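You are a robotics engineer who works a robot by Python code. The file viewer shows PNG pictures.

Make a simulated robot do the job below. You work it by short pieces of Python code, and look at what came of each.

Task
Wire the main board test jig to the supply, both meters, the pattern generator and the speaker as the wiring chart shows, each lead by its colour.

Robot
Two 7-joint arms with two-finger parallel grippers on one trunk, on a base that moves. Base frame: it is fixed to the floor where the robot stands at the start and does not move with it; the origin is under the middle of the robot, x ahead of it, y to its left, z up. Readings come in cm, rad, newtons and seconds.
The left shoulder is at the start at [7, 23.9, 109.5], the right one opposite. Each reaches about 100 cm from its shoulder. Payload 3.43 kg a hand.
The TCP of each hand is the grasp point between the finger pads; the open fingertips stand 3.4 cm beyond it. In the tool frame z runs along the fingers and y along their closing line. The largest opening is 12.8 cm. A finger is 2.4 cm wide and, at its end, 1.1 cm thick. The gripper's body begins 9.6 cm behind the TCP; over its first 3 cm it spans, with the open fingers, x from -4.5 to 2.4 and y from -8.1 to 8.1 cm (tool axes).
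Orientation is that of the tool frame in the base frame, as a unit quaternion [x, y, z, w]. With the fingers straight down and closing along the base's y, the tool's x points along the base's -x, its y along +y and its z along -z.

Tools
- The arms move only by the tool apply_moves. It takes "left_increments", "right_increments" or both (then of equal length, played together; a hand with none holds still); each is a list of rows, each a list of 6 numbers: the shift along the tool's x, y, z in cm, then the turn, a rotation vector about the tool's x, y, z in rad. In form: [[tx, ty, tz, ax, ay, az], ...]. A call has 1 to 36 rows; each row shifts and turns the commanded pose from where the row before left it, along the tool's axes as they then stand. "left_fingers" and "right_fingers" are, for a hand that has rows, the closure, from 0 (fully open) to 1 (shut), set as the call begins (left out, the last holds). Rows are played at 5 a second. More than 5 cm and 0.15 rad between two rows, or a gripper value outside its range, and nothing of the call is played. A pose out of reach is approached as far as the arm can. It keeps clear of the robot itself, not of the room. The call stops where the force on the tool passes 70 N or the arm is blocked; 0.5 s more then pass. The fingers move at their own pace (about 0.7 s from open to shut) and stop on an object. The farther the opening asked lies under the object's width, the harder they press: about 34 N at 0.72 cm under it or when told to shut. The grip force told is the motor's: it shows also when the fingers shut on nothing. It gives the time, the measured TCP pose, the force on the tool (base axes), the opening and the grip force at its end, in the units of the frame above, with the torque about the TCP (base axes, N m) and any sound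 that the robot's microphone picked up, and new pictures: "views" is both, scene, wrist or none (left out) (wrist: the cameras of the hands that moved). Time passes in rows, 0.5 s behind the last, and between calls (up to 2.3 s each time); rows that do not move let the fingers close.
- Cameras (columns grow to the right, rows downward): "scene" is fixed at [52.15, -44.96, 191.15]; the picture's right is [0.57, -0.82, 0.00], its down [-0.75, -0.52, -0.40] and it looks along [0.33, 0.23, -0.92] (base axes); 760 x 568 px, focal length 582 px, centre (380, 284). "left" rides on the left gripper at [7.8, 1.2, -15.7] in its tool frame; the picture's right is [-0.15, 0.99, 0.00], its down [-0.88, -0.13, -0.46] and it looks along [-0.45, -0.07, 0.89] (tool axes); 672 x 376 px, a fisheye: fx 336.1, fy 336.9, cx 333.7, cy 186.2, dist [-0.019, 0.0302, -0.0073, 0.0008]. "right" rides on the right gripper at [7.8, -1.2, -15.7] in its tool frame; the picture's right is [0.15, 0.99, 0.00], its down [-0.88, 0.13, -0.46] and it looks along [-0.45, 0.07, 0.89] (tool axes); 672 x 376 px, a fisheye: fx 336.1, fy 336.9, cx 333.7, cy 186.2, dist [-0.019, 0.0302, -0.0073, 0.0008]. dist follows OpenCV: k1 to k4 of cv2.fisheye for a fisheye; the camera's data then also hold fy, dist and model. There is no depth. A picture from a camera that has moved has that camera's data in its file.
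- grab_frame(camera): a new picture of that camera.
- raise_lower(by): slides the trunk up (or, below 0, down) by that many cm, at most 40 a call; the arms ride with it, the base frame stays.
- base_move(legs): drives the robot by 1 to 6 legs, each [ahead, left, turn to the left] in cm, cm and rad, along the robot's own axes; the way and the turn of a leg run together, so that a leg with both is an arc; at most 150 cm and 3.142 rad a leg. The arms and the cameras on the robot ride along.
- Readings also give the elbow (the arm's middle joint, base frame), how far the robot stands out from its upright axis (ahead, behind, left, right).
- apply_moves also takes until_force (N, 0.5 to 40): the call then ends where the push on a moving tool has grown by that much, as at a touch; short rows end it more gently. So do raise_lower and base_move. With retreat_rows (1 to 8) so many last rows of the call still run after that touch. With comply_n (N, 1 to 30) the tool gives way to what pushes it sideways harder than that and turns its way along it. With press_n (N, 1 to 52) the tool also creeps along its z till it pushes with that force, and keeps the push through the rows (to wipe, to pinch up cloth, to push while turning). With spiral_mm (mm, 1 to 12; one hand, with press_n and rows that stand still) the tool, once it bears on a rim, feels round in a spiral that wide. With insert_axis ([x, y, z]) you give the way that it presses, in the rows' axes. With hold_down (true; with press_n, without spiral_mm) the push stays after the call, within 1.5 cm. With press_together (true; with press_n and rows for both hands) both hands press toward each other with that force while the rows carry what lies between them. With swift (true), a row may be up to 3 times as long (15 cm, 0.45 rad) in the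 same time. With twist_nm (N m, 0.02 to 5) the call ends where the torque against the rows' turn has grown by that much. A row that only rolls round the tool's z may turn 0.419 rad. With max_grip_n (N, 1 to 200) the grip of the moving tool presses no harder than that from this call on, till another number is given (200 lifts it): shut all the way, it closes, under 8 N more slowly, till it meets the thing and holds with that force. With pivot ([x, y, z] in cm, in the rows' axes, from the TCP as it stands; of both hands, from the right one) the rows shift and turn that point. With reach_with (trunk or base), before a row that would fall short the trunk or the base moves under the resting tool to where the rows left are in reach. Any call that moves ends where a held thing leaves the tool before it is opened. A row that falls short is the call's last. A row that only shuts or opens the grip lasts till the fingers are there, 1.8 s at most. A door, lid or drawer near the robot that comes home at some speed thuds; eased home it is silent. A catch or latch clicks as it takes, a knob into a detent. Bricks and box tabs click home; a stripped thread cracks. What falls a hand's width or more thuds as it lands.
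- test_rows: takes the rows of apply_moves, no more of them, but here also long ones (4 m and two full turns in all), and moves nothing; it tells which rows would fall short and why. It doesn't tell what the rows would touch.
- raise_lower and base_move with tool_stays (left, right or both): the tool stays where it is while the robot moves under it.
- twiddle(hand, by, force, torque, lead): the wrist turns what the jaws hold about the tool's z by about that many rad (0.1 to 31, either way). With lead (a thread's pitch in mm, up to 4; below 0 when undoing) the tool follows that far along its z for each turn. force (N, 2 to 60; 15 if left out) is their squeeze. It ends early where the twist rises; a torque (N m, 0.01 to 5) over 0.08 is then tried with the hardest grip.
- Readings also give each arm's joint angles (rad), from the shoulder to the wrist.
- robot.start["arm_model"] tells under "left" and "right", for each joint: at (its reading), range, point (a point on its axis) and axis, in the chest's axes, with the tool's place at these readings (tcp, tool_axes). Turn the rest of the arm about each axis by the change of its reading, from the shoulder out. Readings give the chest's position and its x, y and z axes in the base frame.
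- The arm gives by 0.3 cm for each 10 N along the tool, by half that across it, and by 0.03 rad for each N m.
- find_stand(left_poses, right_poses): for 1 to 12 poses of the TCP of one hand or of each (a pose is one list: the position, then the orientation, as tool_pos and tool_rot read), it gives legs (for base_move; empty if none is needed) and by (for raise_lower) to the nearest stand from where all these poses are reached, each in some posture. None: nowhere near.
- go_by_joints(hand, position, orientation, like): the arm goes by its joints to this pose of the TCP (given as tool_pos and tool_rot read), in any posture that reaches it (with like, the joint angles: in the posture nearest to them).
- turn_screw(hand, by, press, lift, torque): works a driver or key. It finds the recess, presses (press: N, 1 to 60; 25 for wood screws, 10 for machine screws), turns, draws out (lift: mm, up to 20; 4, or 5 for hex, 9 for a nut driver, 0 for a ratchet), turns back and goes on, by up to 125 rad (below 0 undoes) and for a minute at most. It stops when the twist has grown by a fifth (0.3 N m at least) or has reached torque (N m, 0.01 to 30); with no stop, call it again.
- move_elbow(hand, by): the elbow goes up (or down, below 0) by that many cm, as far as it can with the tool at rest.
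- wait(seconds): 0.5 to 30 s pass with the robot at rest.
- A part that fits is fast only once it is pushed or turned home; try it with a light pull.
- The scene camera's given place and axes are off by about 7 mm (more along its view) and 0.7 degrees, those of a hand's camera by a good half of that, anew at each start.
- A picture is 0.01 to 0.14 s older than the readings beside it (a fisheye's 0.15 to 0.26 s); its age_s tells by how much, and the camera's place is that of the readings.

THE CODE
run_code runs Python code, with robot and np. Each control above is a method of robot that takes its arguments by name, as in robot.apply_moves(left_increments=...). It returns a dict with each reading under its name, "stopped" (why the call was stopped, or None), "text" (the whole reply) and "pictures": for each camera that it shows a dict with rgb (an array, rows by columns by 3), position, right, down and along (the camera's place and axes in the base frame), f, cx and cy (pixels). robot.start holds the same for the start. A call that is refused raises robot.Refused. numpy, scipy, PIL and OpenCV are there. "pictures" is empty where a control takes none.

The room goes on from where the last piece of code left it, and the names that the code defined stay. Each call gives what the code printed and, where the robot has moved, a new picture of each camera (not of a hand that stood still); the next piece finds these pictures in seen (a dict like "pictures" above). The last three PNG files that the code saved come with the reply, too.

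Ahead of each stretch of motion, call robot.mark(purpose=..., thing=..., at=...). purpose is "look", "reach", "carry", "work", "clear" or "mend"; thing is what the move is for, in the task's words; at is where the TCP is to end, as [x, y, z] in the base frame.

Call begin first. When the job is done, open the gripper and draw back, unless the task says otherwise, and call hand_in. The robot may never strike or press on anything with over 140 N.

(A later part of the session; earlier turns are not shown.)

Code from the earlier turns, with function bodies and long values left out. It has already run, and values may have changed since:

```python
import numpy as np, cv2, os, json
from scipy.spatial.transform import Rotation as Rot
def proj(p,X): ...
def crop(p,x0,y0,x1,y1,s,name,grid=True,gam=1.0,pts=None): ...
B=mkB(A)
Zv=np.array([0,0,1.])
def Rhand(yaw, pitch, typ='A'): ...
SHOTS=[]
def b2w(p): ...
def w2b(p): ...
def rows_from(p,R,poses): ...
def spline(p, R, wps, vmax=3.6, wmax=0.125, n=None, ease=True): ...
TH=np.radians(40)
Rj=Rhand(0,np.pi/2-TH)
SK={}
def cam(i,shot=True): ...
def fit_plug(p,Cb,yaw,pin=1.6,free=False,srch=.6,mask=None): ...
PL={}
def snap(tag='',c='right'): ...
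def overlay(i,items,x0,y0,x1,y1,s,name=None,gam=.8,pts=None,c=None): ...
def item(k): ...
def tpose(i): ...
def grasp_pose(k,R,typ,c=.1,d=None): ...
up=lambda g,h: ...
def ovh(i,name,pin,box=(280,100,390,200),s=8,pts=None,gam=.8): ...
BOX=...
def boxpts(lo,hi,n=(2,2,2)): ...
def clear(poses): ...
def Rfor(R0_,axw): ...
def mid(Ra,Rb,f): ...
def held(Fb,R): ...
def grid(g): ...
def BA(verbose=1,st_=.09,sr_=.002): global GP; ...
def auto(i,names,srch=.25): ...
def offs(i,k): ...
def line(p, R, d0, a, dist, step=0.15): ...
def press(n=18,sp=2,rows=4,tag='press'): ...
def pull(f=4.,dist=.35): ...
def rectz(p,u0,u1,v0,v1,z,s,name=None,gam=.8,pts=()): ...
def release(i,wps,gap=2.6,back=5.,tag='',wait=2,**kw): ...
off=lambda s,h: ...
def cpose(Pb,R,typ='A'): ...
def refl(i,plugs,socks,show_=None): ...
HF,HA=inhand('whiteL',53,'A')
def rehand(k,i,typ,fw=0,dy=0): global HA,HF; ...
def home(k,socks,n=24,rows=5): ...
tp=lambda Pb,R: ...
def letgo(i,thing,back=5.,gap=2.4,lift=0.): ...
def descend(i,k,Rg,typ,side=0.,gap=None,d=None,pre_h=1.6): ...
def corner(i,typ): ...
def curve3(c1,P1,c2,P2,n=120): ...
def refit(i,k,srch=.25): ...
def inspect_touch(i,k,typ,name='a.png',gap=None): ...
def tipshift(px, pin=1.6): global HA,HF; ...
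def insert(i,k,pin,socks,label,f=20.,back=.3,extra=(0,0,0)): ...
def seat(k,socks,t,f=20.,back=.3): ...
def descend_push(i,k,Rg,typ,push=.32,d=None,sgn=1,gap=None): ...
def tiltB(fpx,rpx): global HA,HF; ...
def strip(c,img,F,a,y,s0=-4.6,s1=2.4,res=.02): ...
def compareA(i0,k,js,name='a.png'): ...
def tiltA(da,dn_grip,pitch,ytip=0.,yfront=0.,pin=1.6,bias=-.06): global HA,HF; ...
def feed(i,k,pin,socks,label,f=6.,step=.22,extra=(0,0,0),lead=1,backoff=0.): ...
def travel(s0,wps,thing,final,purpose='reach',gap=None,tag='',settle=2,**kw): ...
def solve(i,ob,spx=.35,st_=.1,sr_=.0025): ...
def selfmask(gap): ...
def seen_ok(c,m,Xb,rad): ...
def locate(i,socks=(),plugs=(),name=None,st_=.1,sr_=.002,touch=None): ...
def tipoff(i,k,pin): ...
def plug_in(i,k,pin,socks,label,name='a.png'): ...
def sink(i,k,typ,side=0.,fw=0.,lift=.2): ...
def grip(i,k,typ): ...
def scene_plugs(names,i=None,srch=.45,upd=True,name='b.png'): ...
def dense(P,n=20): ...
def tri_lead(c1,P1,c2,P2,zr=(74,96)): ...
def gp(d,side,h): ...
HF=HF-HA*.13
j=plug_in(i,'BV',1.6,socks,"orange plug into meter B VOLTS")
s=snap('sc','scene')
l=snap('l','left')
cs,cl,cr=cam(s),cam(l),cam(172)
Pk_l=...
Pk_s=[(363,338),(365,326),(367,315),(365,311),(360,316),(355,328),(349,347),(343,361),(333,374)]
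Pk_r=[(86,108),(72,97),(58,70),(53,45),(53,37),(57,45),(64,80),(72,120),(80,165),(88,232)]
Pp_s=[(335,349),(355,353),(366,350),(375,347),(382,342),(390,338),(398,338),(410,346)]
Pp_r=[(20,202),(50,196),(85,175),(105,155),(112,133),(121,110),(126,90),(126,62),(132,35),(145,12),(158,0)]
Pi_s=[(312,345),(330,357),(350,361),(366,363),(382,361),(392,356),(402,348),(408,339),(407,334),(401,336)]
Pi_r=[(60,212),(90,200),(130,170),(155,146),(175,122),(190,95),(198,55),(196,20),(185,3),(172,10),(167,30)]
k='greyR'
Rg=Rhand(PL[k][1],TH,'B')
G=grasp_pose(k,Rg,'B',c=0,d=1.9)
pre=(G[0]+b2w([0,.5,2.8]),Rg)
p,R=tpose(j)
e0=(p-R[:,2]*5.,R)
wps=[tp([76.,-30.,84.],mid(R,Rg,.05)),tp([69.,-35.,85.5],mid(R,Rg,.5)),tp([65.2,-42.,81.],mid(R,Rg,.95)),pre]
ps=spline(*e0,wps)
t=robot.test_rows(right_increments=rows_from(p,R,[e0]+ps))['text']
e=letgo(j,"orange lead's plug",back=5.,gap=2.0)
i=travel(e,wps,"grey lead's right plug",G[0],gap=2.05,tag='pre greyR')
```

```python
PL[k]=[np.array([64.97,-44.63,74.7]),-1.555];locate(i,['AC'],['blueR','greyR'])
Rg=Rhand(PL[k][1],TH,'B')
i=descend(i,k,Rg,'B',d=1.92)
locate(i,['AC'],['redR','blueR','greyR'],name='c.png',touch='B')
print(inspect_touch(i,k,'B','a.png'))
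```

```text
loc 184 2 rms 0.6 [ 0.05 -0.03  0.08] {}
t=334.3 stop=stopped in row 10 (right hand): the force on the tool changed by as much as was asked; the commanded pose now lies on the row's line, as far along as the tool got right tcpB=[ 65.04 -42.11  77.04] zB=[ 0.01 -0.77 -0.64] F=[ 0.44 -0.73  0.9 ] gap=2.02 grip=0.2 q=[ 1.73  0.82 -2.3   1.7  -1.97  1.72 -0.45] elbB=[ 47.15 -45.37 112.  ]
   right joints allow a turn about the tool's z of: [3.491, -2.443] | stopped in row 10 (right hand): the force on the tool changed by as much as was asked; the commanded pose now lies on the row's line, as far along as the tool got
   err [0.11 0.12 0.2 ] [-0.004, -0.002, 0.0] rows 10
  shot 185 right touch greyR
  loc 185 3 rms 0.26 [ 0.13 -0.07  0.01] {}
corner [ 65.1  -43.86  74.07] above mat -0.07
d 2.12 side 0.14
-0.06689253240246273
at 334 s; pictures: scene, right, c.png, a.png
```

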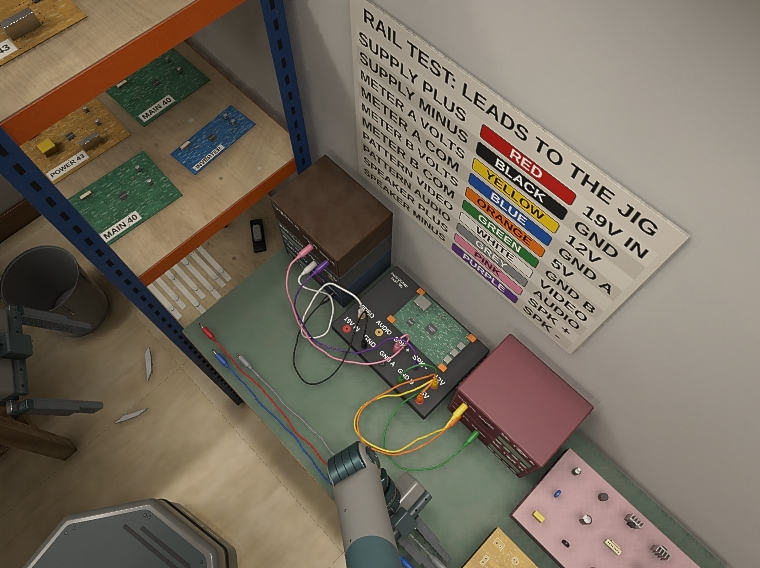

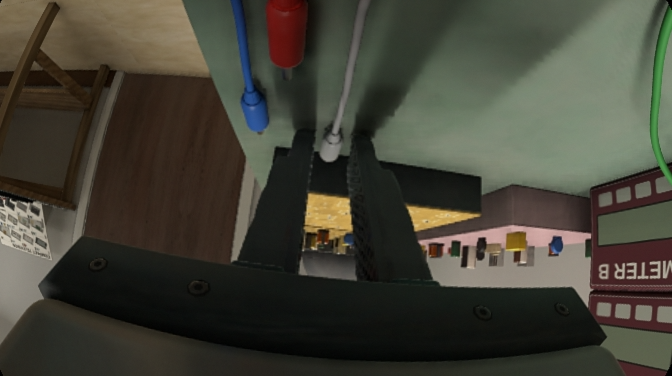

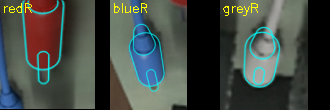

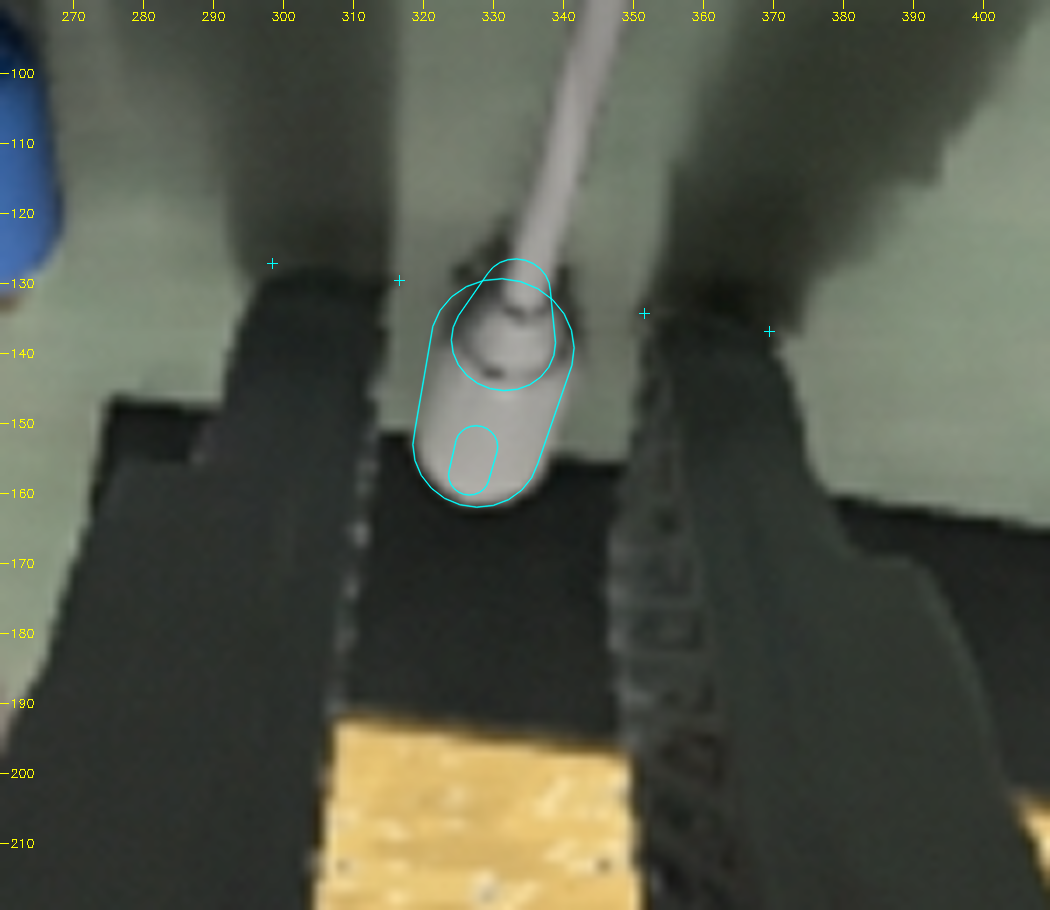

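```python
it=i;j=grip(i,k,'B');ovh(j,'b.png',.9,box=(290,100,380,190),s=9)
s=snap('sc','scene');c=dict(cam(s));c['rgb']=SHOTS[s]['rgb']
p,R=tpose(it);F=w2b(p+R@HF);T=w2b(p+R@(HF+HA*.9));rectz(c,61,69,-49,-40,74.7,60,'a.png',pts=[F,T]);print(F,T)
```

```text
t=335.2 stop=None right tcpB=[ 64.99 -42.11  77.04] zB=[ 0.01 -0.77 -0.64] F=[-0.18  1.49  0.5 ] gap=1.03 grip=33.7 q=[ 1.73  0.82 -2.3   1.7  -1.97  1.72 -0.45] elbB=[ 47.3  -45.63 112.02]
   right joints allow a turn about the tool's z of: [3.491, -2.443]
   err [-0.07 -0.1  -0.13] [-0.001, -0.001, 0.002] rows 3
  shot 186 right grip greyR
HF [-0.64  0.    4.62] [-0.64  0.    0.77]
  shot 187 scene sc
[ 65.13 -45.98  74.7 ] [ 65.14 -46.88  74.7 ]
at 335 s; pictures: scene, right, b.png, a.png
```

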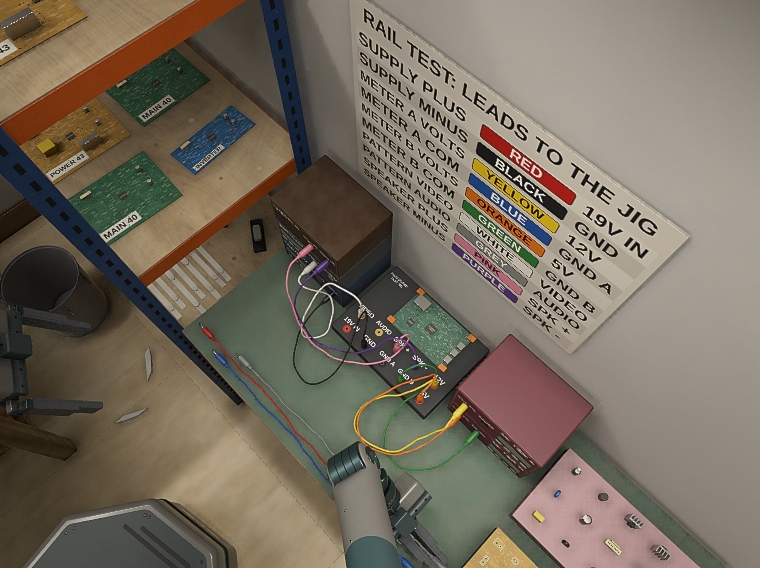

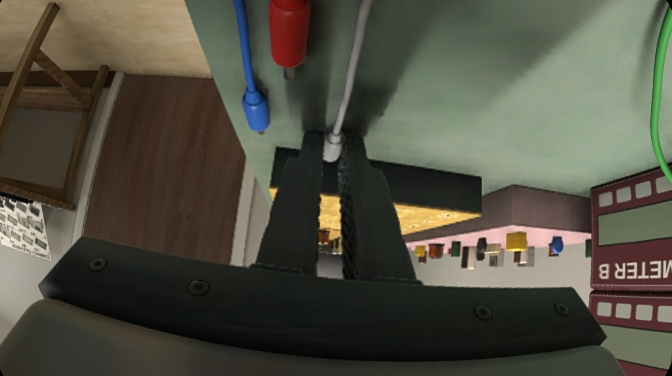

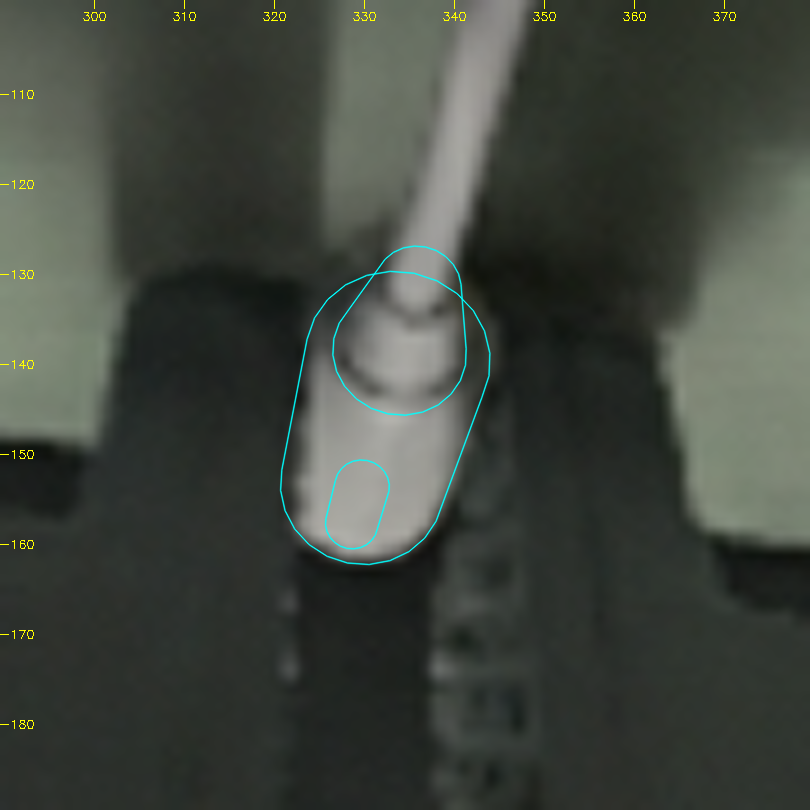

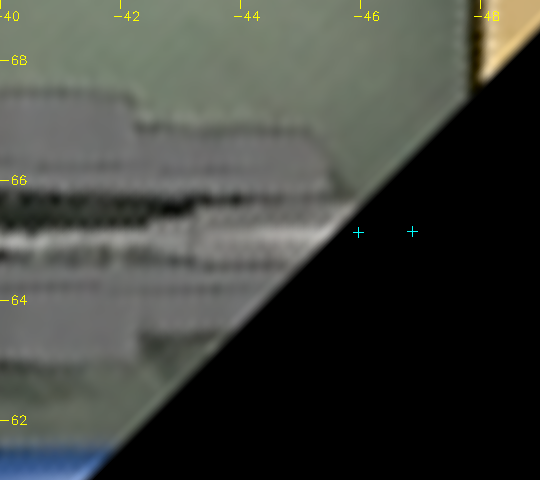

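```python
HF=HF-HA*.1
p,R=tpose(it);Rj_=Rfor(Rhand(.84,np.radians(50),'A'),-Zv);S=SK['AUDIO'][0]
print(Rot.from_matrix(Rj_@R.T).as_rotvec()@B)
Rm=Rfor(Rj,-Zv)
wps=[(p+Zv*3+b2w([0,.8,0]),R),held([65.5,-37.,83.],mid(R,Rm,.3)),held([69.,-22.,87.5],mid(R,Rm,.85)),held([78.5,-13.,89.],mid(Rm,Rj_,.6)),held([86.4,-8.,86.],Rj_),held(S+[0,0,4.5],Rj_),held(S+[0,0,1.6],Rj_)]
ps=spline(p,R,wps);print(clear(ps),len(ps));print(robot.test_rows(right_increments=rows_from(p,R,ps))['text'][:500])
```

```text
[ 1.5  -0.56 -0.58]
{} 26
every row is in reach
at 335 s; pictures: scene
```

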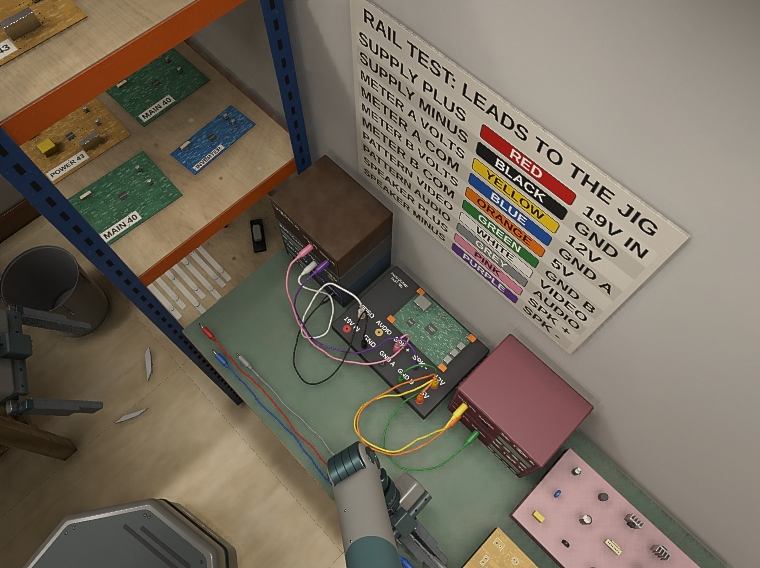

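```python
wps=[(p+Zv*3+b2w([0,.8,0]),R),held([65.5,-37.,83.],mid(R,Rj_,.3)),held([69.,-22.,87.5],mid(R,Rj_,.7)),held([78.5,-13.,89.],mid(R,Rj_,.95)),held([86.4,-8.,86.],Rj_),held(S+[0,0,4.5],Rj_),held(S+[0,0,1.6],Rj_)]
i=travel((p,R),wps,"grey lead's plug to jig AUDIO",wps[-1][0],'carry',tag='pre AUDIO')
socks=['19V','GNDA','pA','su+','AC']
locate(i,socks,name='c.png');offs(i,'AUDIO');ovh(i,'a.png',.9,box=(260,100,410,240),s=7,pts=[proj(cam(i),b2w(S))])
```

```text
clear {} 21
t=340.0 stop=None right tcpB=[86.17 -8.31 82.27] zB=[ 0.43  0.48 -0.77] F=[ 0.27 -0.36 -0.5 ] gap=1.03 grip=33.7 q=[ 1.52  0.71 -1.74  1.31 -1.5   0.67 -0.09] elbB=[ 49.84 -40.74 107.6 ]
   right joints allow a turn about the tool's z of: [3.142, -2.793]
   err [-0.15 -0.08 -0.28] [0.001, -0.0, 0.002] rows 23
  shot 188 right pre AUDIO
  loc 188 1 rms 0.03 [-0.07 -0.05 -0.03] {}
front [87.74 -6.36 78.45] axis [0.0, 0.003, -1.0] dist along 1.37 lateral need [ 0.23 -0.03 -0.  ]
at 340 s; pictures: scene, right, c.png, a.png
```

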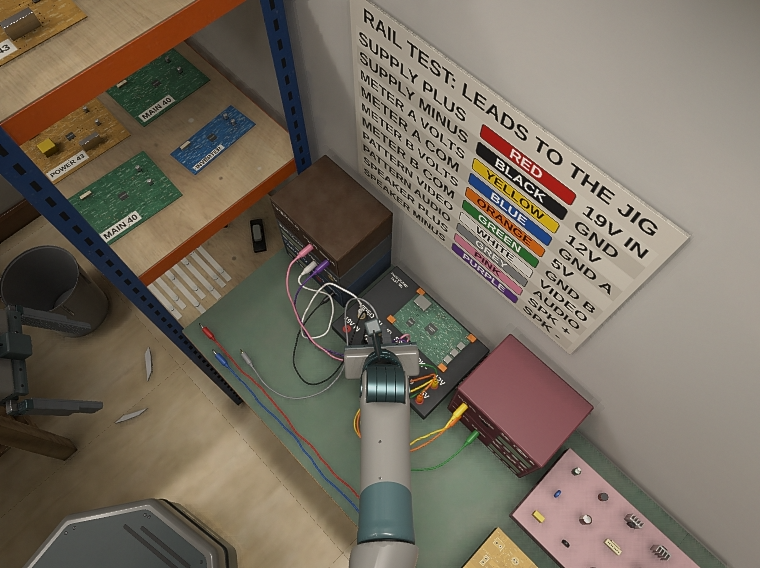

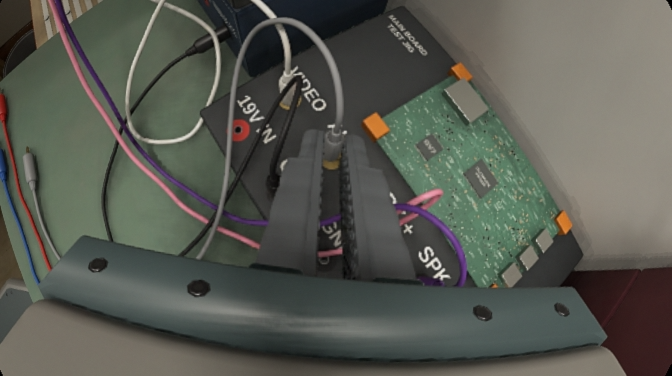

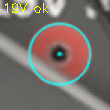

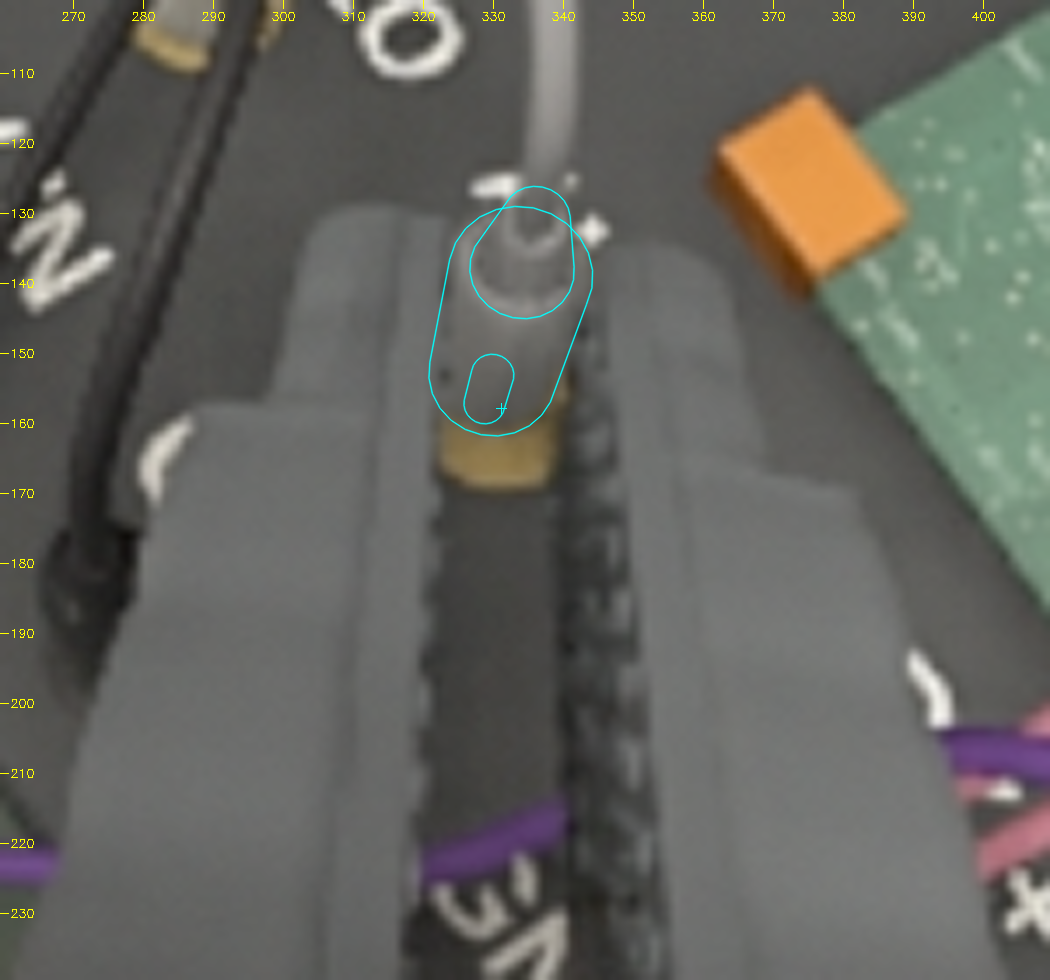

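```python
socks=['19V']
j=plug_in(i,'AUDIO',.9,socks,"grey plug into jig AUDIO")
```

```text
tip gap 0.47 side [ 0.23 -0.03  0.  ]
t=340.8 stop=None right tcpB=[86.35 -8.4  82.29] zB=[ 0.43  0.48 -0.77] F=[ 0.36  0.27 -0.8 ] gap=1.03 grip=34.1 q=[ 1.52  0.7  -1.73  1.29 -1.49  0.67 -0.1 ] elbB=[ 49.84 -40.59 107.44]
   right joints allow a turn about the tool's z of: [3.142, -2.793]
   err [ 0.08 -0.17  0.05] [0.0, 0.001, -0.001] rows 2
  shot 189 right aim AUDIO
  loc 189 1 rms 0.02 [-0.08  0.01 -0.02] {}
tip gap 0.45 side [0.02 0.03 0.  ]
tip gap 0.45 side [0.02 0.02 0.  ]
t=343.0 stop=stopped in row 7 (right hand): the force on the tool changed by as much as was asked; the commanded pose now lies on the row's line, as far along as the tool got right tcpB=[86.22 -8.25 81.53] zB=[ 0.43  0.48 -0.77] F=[0.03 1.43 1.  ] gap=1.03 grip=34.3 q=[ 1.5   0.7  -1.73  1.28 -1.49  0.66 -0.11] elbB=[ 50.   -40.49 106.99]
   right joints allow a turn about the tool's z of: [3.142, -2.793] | stopped in row 7 (right hand): the force on the tool changed by as much as was asked; the commanded pose now lies on the row's line, as far along as the tool got
   err [-0.12  0.02  0.56] [0.0, 0.001, -0.001] rows 7
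  shot 190 right in AUDIO
  nothing to locate by
front [87.91 -6.33 77.65] axis [-0.002, 0.005, -1.0] dist along 0.57 lateral need [ 0.06 -0.06 -0.  ]
t=346.1 stop=None right tcpB=[86.36 -8.17 80.93] zB=[ 0.42  0.48 -0.77] F=[-1.6   0.92 -0.2 ] gap=1.03 grip=33.9 q=[ 1.49  0.69 -1.73  1.28 -1.5   0.66 -0.11] elbB=[ 50.34 -40.58 106.57]
   right joints allow a turn about the tool's z of: [3.142, -2.793] | a touch in row 10; it went on from row 14 | heard: snap
  shot 191 right home AUDIO
  loc 191 1 rms 0.02 [-0.07 -0.04 -0.03] {}
front [88.   -6.33 77.08] axis [-0.001, 0.001, -1.0] dist along -0.0 lateral need [-0.03 -0.06 -0.  ]
SEATED
at 346 s; pictures: scene, right, a.png
```

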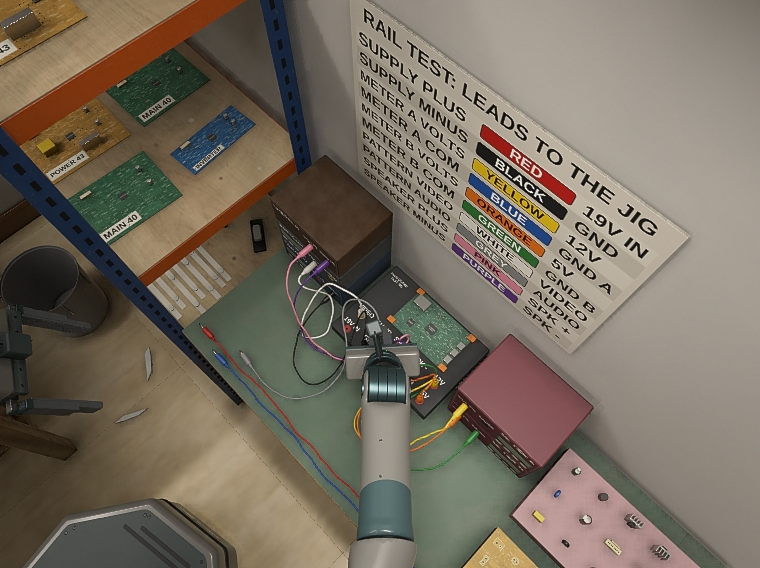

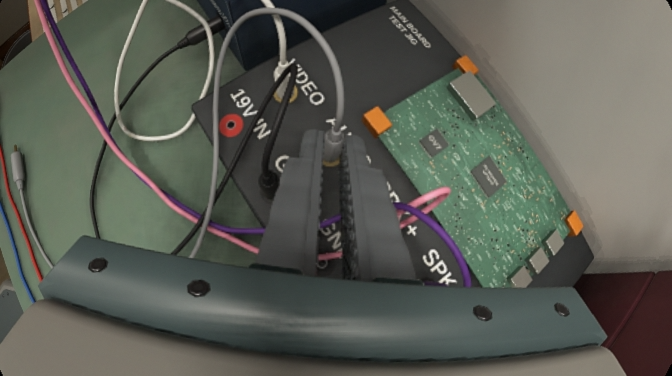

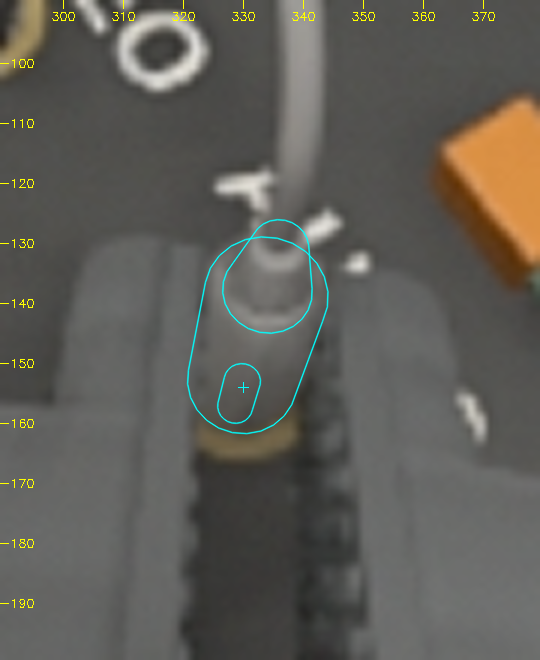

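```python
s=snap('sc','scene');l=snap('l','left')
c=dict(cam(s));c['rgb']=SHOTS[s]['rgb']
rectz(c,57,80,-8,24,74.7,30,'a.png',pts=[PL[q][0] for q in ['greyL','redL','blueL']])
c=dict(cam(l));c['rgb']=SHOTS[l]['rgb']
rectz(c,57,80,-8,24,74.7,30,'b.png',pts=[PL[q][0] for q in ['greyL','redL','blueL']]);pass
```

```text
shot 192 scene sc
  shot 193 left l
at 346 s; pictures: a.png, b.png
```

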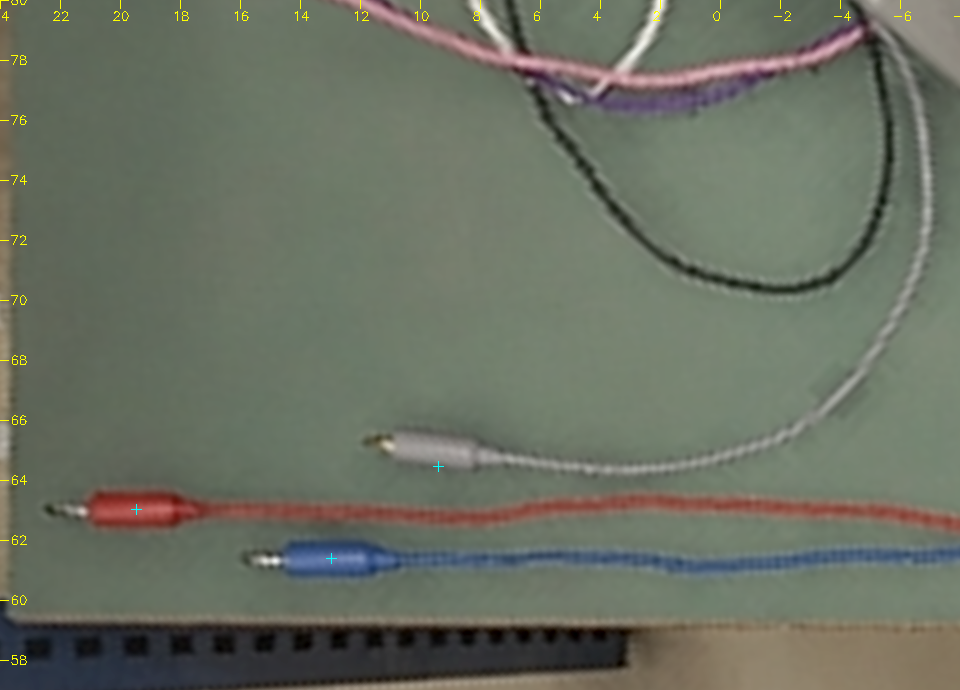

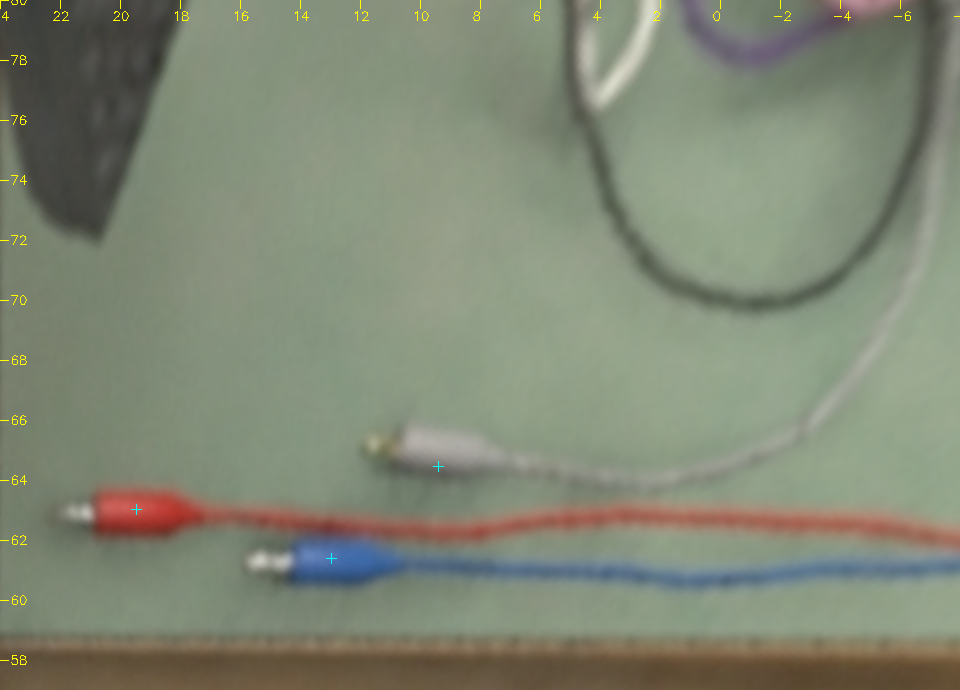

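```python
k='greyL';PL[k]=[np.array([65.05,9.45,74.7]),1.455];refit(s,k)
Rg=Rhand(PL[k][1],TH,'A');G=grasp_pose(k,Rg,'A',c=0,d=1.87);pre=(G[0]+b2w([0.1,-.3,2.8]),Rg)
p,R=tpose(j);e0=(p-R[:,2]*8.,R)
wps=[tp([78.,-9.,88.],mid(R,Rg,.25)),tp([68.,2.,85.],mid(R,Rg,.85)),pre]
ps=spline(*e0,wps);print(clear(ps));t=robot.test_rows(right_increments=rows_from(p,R,[e0]+ps))['text'];print(t[:600])
assert 'every row is in reach' in t
e=letgo(j,"grey lead's plug",back=8.,gap=1.7)
i=travel(e,wps,"grey lead's left plug",G[0],tag='pre greyL')
locate(i,['su+','pA'],['redL','blueL'],name='c.png');refit(i,k)
overlay(i,[item(k)],240,80,430,230,6,'a.png')
```

```text
greyL [65.02  9.58 74.7 ] 1.461 [-0.03  0.13] 9.4
{}
every row is in reach
t=348.0 stop=None right tcpB=[ 83.04 -12.09  87.17] zB=[ 0.42  0.48 -0.77] F=[ 0.5  0.6 -0.5] gap=1.73 grip=0.0 q=[ 1.59  0.84 -1.72  1.48 -1.53  0.74 -0.03] elbB=[ 47.34 -45.63 109.78]
   right joints allow a turn about the tool's z of: [3.491, -2.967]
   err [ 0.05 -0.07  0.08] [-0.002, -0.0, -0.001] rows 5
clear {} 11
t=350.9 stop=None right tcpB=[65.07  6.89 79.94] zB=[ 0.1   0.76 -0.65] F=[0.42 0.49 0.3 ] gap=1.73 grip=0.1 q=[ 1.38  0.72 -1.68  1.76 -1.47  0.52 -0.39] elbB=[ 49.23 -41.3  102.86]
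   right joints allow a turn about the tool's z of: [5.411, -2.618]
   err [ 0.21 -0.05 -0.1 ] [-0.004, -0.003, -0.011] rows 13
  shot 194 right pre greyL
  loc 194 2 rms 0.14 [ 0.04 -0.06  0.  ] {}
greyL [65.05  9.44 74.7 ] 1.445 [ 0.03 -0.14] 12.2
at 351 s; pictures: scene, right, c.png, a.png
```

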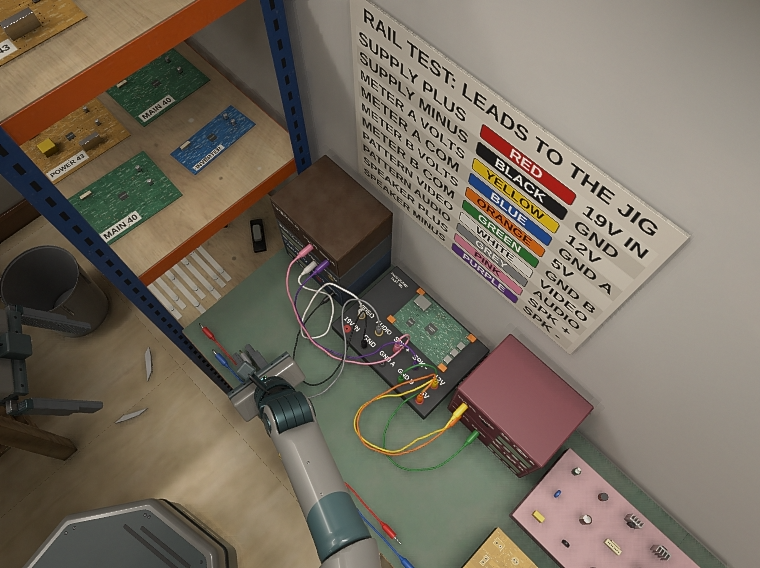

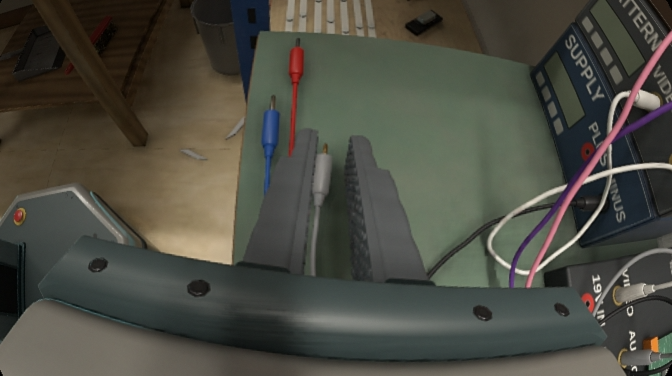

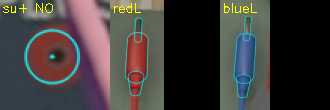

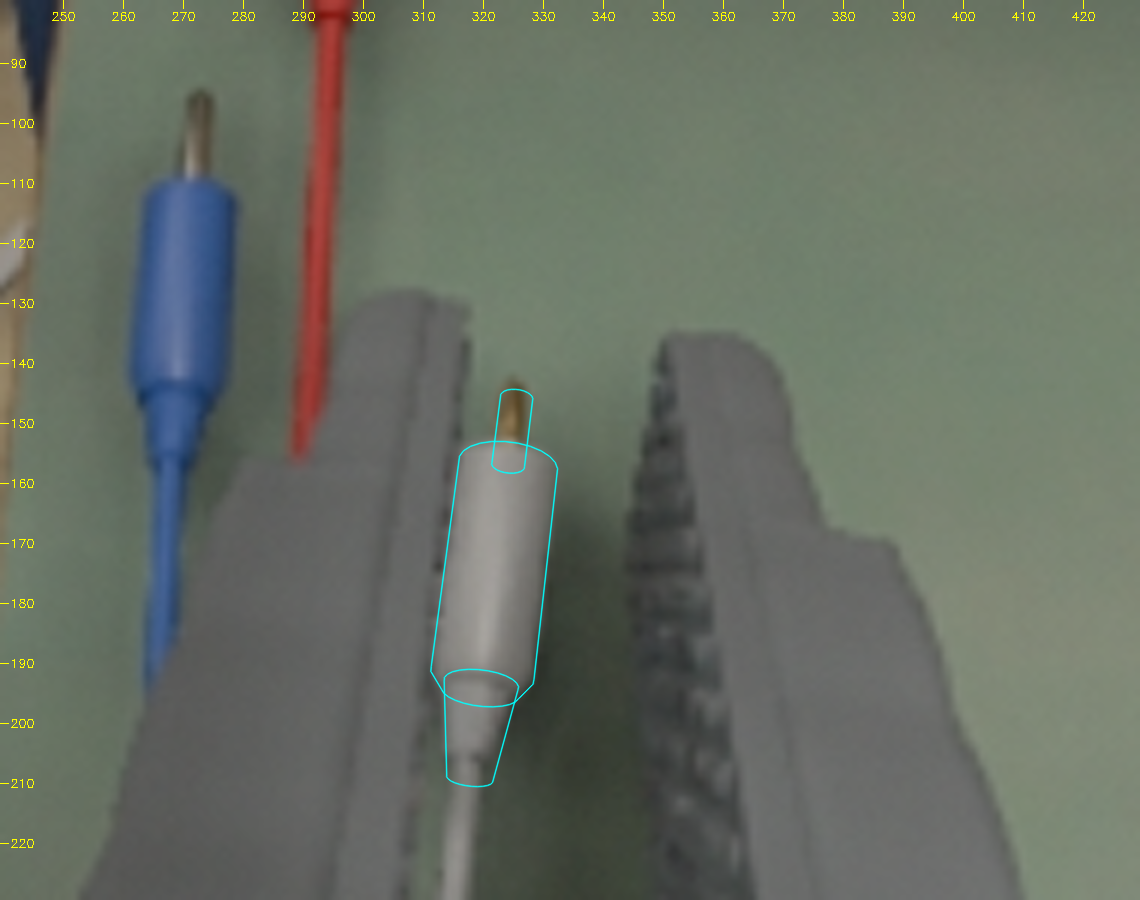

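```python
PL[k]=[np.array([65.05,9.5,74.7]),1.45];Rg=Rhand(PL[k][1],TH,'A')
i=descend(i,k,Rg,'A',side=.03,d=1.92)
locate(i,[],['redL','blueL'],touch='A')
h=inspect_touch(i,k,'A','c.png');print(fit_plug(cam(i),*PL[k],pin=.9,srch=.15)[:4])
```

```text
t=354.0 stop=stopped in row 10 (right hand): the force on the tool changed by as much as was asked; the commanded pose now lies on the row's line, as far along as the tool got right tcpB=[64.74  7.26 77.15] zB=[ 0.09  0.76 -0.64] F=[ 0.74 -0.16  1.1 ] gap=1.72 grip=0.0 q=[ 1.33  0.7  -1.69  1.74 -1.49  0.49 -0.41] elbB=[ 49.27 -40.86 101.09]
   right joints allow a turn about the tool's z of: [5.585, -2.443] | stopped in row 10 (right hand): the force on the tool changed by as much as was asked; the commanded pose now lies on the row's line, as far along as the tool got
   err [-0.05  0.15  0.31] [0.0, -0.0, 0.002] rows 10
  shot 195 right touch greyL
  loc 195 2 rms 0.19 [ 0.11  0.09 -0.01] {}
corner [64.91  8.97 74.05] above mat -0.09
d 1.9 side 0.07
(array([65.01,  9.43, 74.7 ]), np.float64(1.428502271403339), array([-0.04, -0.07, -0.02]), np.float64(11.54263687133789))
at 354 s; pictures: scene, right, c.png
```

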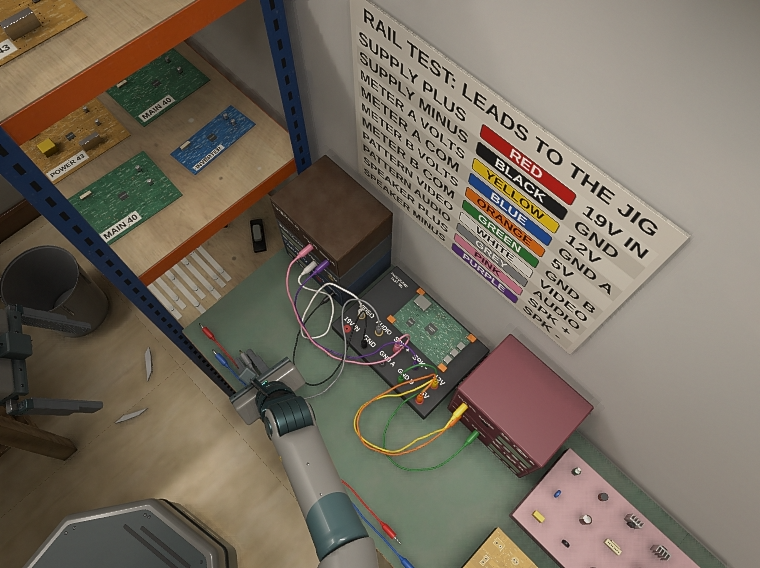

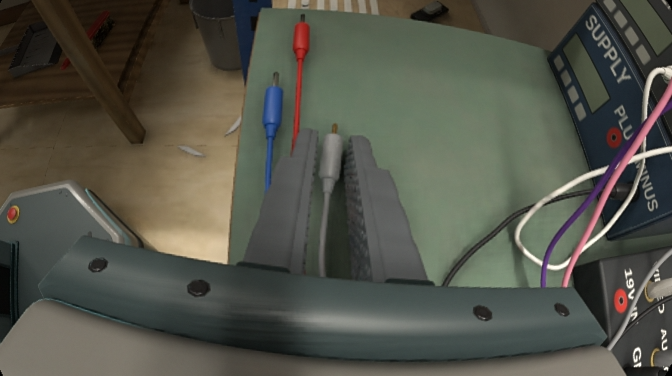

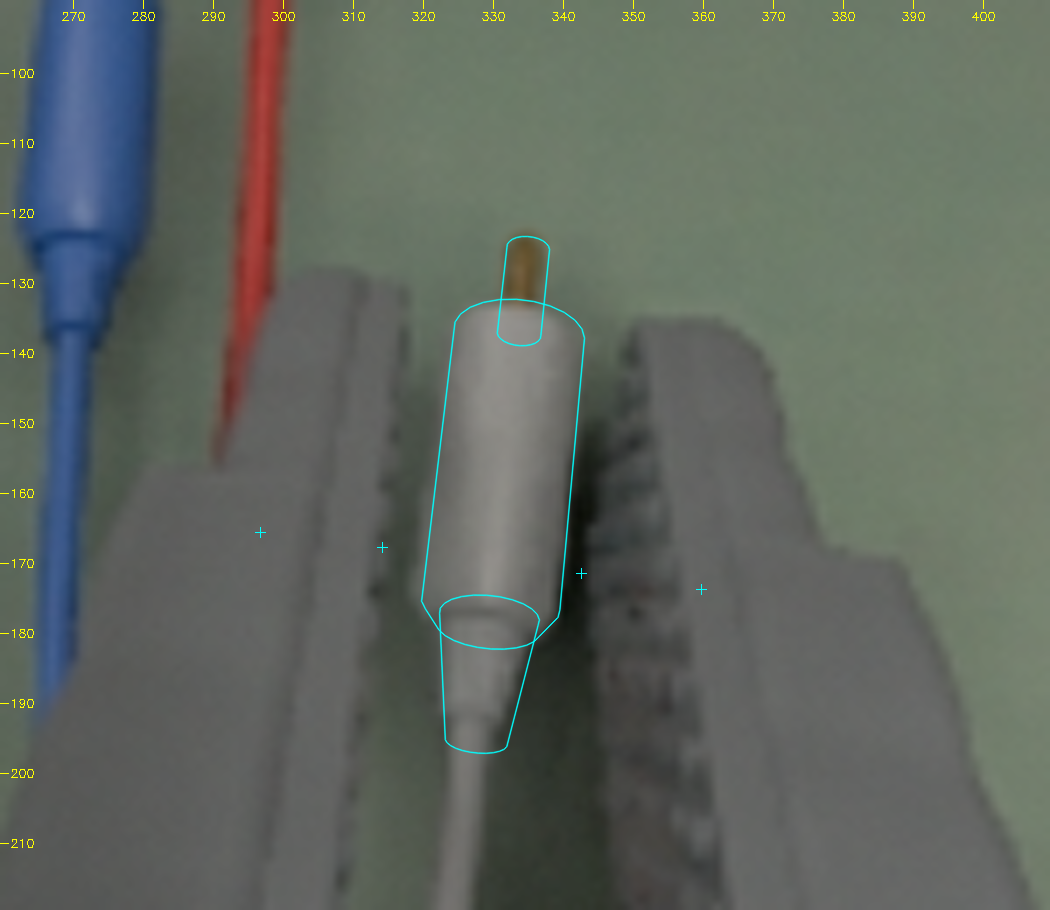

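```python
PL[k]=[np.array([65.02,9.47,74.7]),1.44]
it=i;j=grip(i,k,'A');compareA(i,k,[j],'a.png')
s=snap('sc','scene');l=snap('l','left')
crop(SHOTS[s],260,230,420,400,6,'b.png',gam=.7)
crop(SHOTS[194],440,20,672,376,3,'c.png',gam=.7);pass
```

```text
t=354.9 stop=None right tcpB=[64.73  7.31 77.13] zB=[ 0.09  0.76 -0.64] F=[0.22 0.45 0.5 ] gap=1.01 grip=33.5 q=[ 1.33  0.7  -1.69  1.74 -1.49  0.49 -0.41] elbB=[ 49.27 -40.86 101.09]
   right joints allow a turn about the tool's z of: [5.585, -2.443]
   err [ 0.04  0.16 -0.02] [0.0, 0.003, 0.001] rows 3
  shot 196 right grip greyL
HF [0.5  0.   4.41] [ 0.64 -0.    0.77]
  shot 197 scene sc
  shot 198 left l
at 355 s; pictures: scene, right, a.png, b.png, c.png
```

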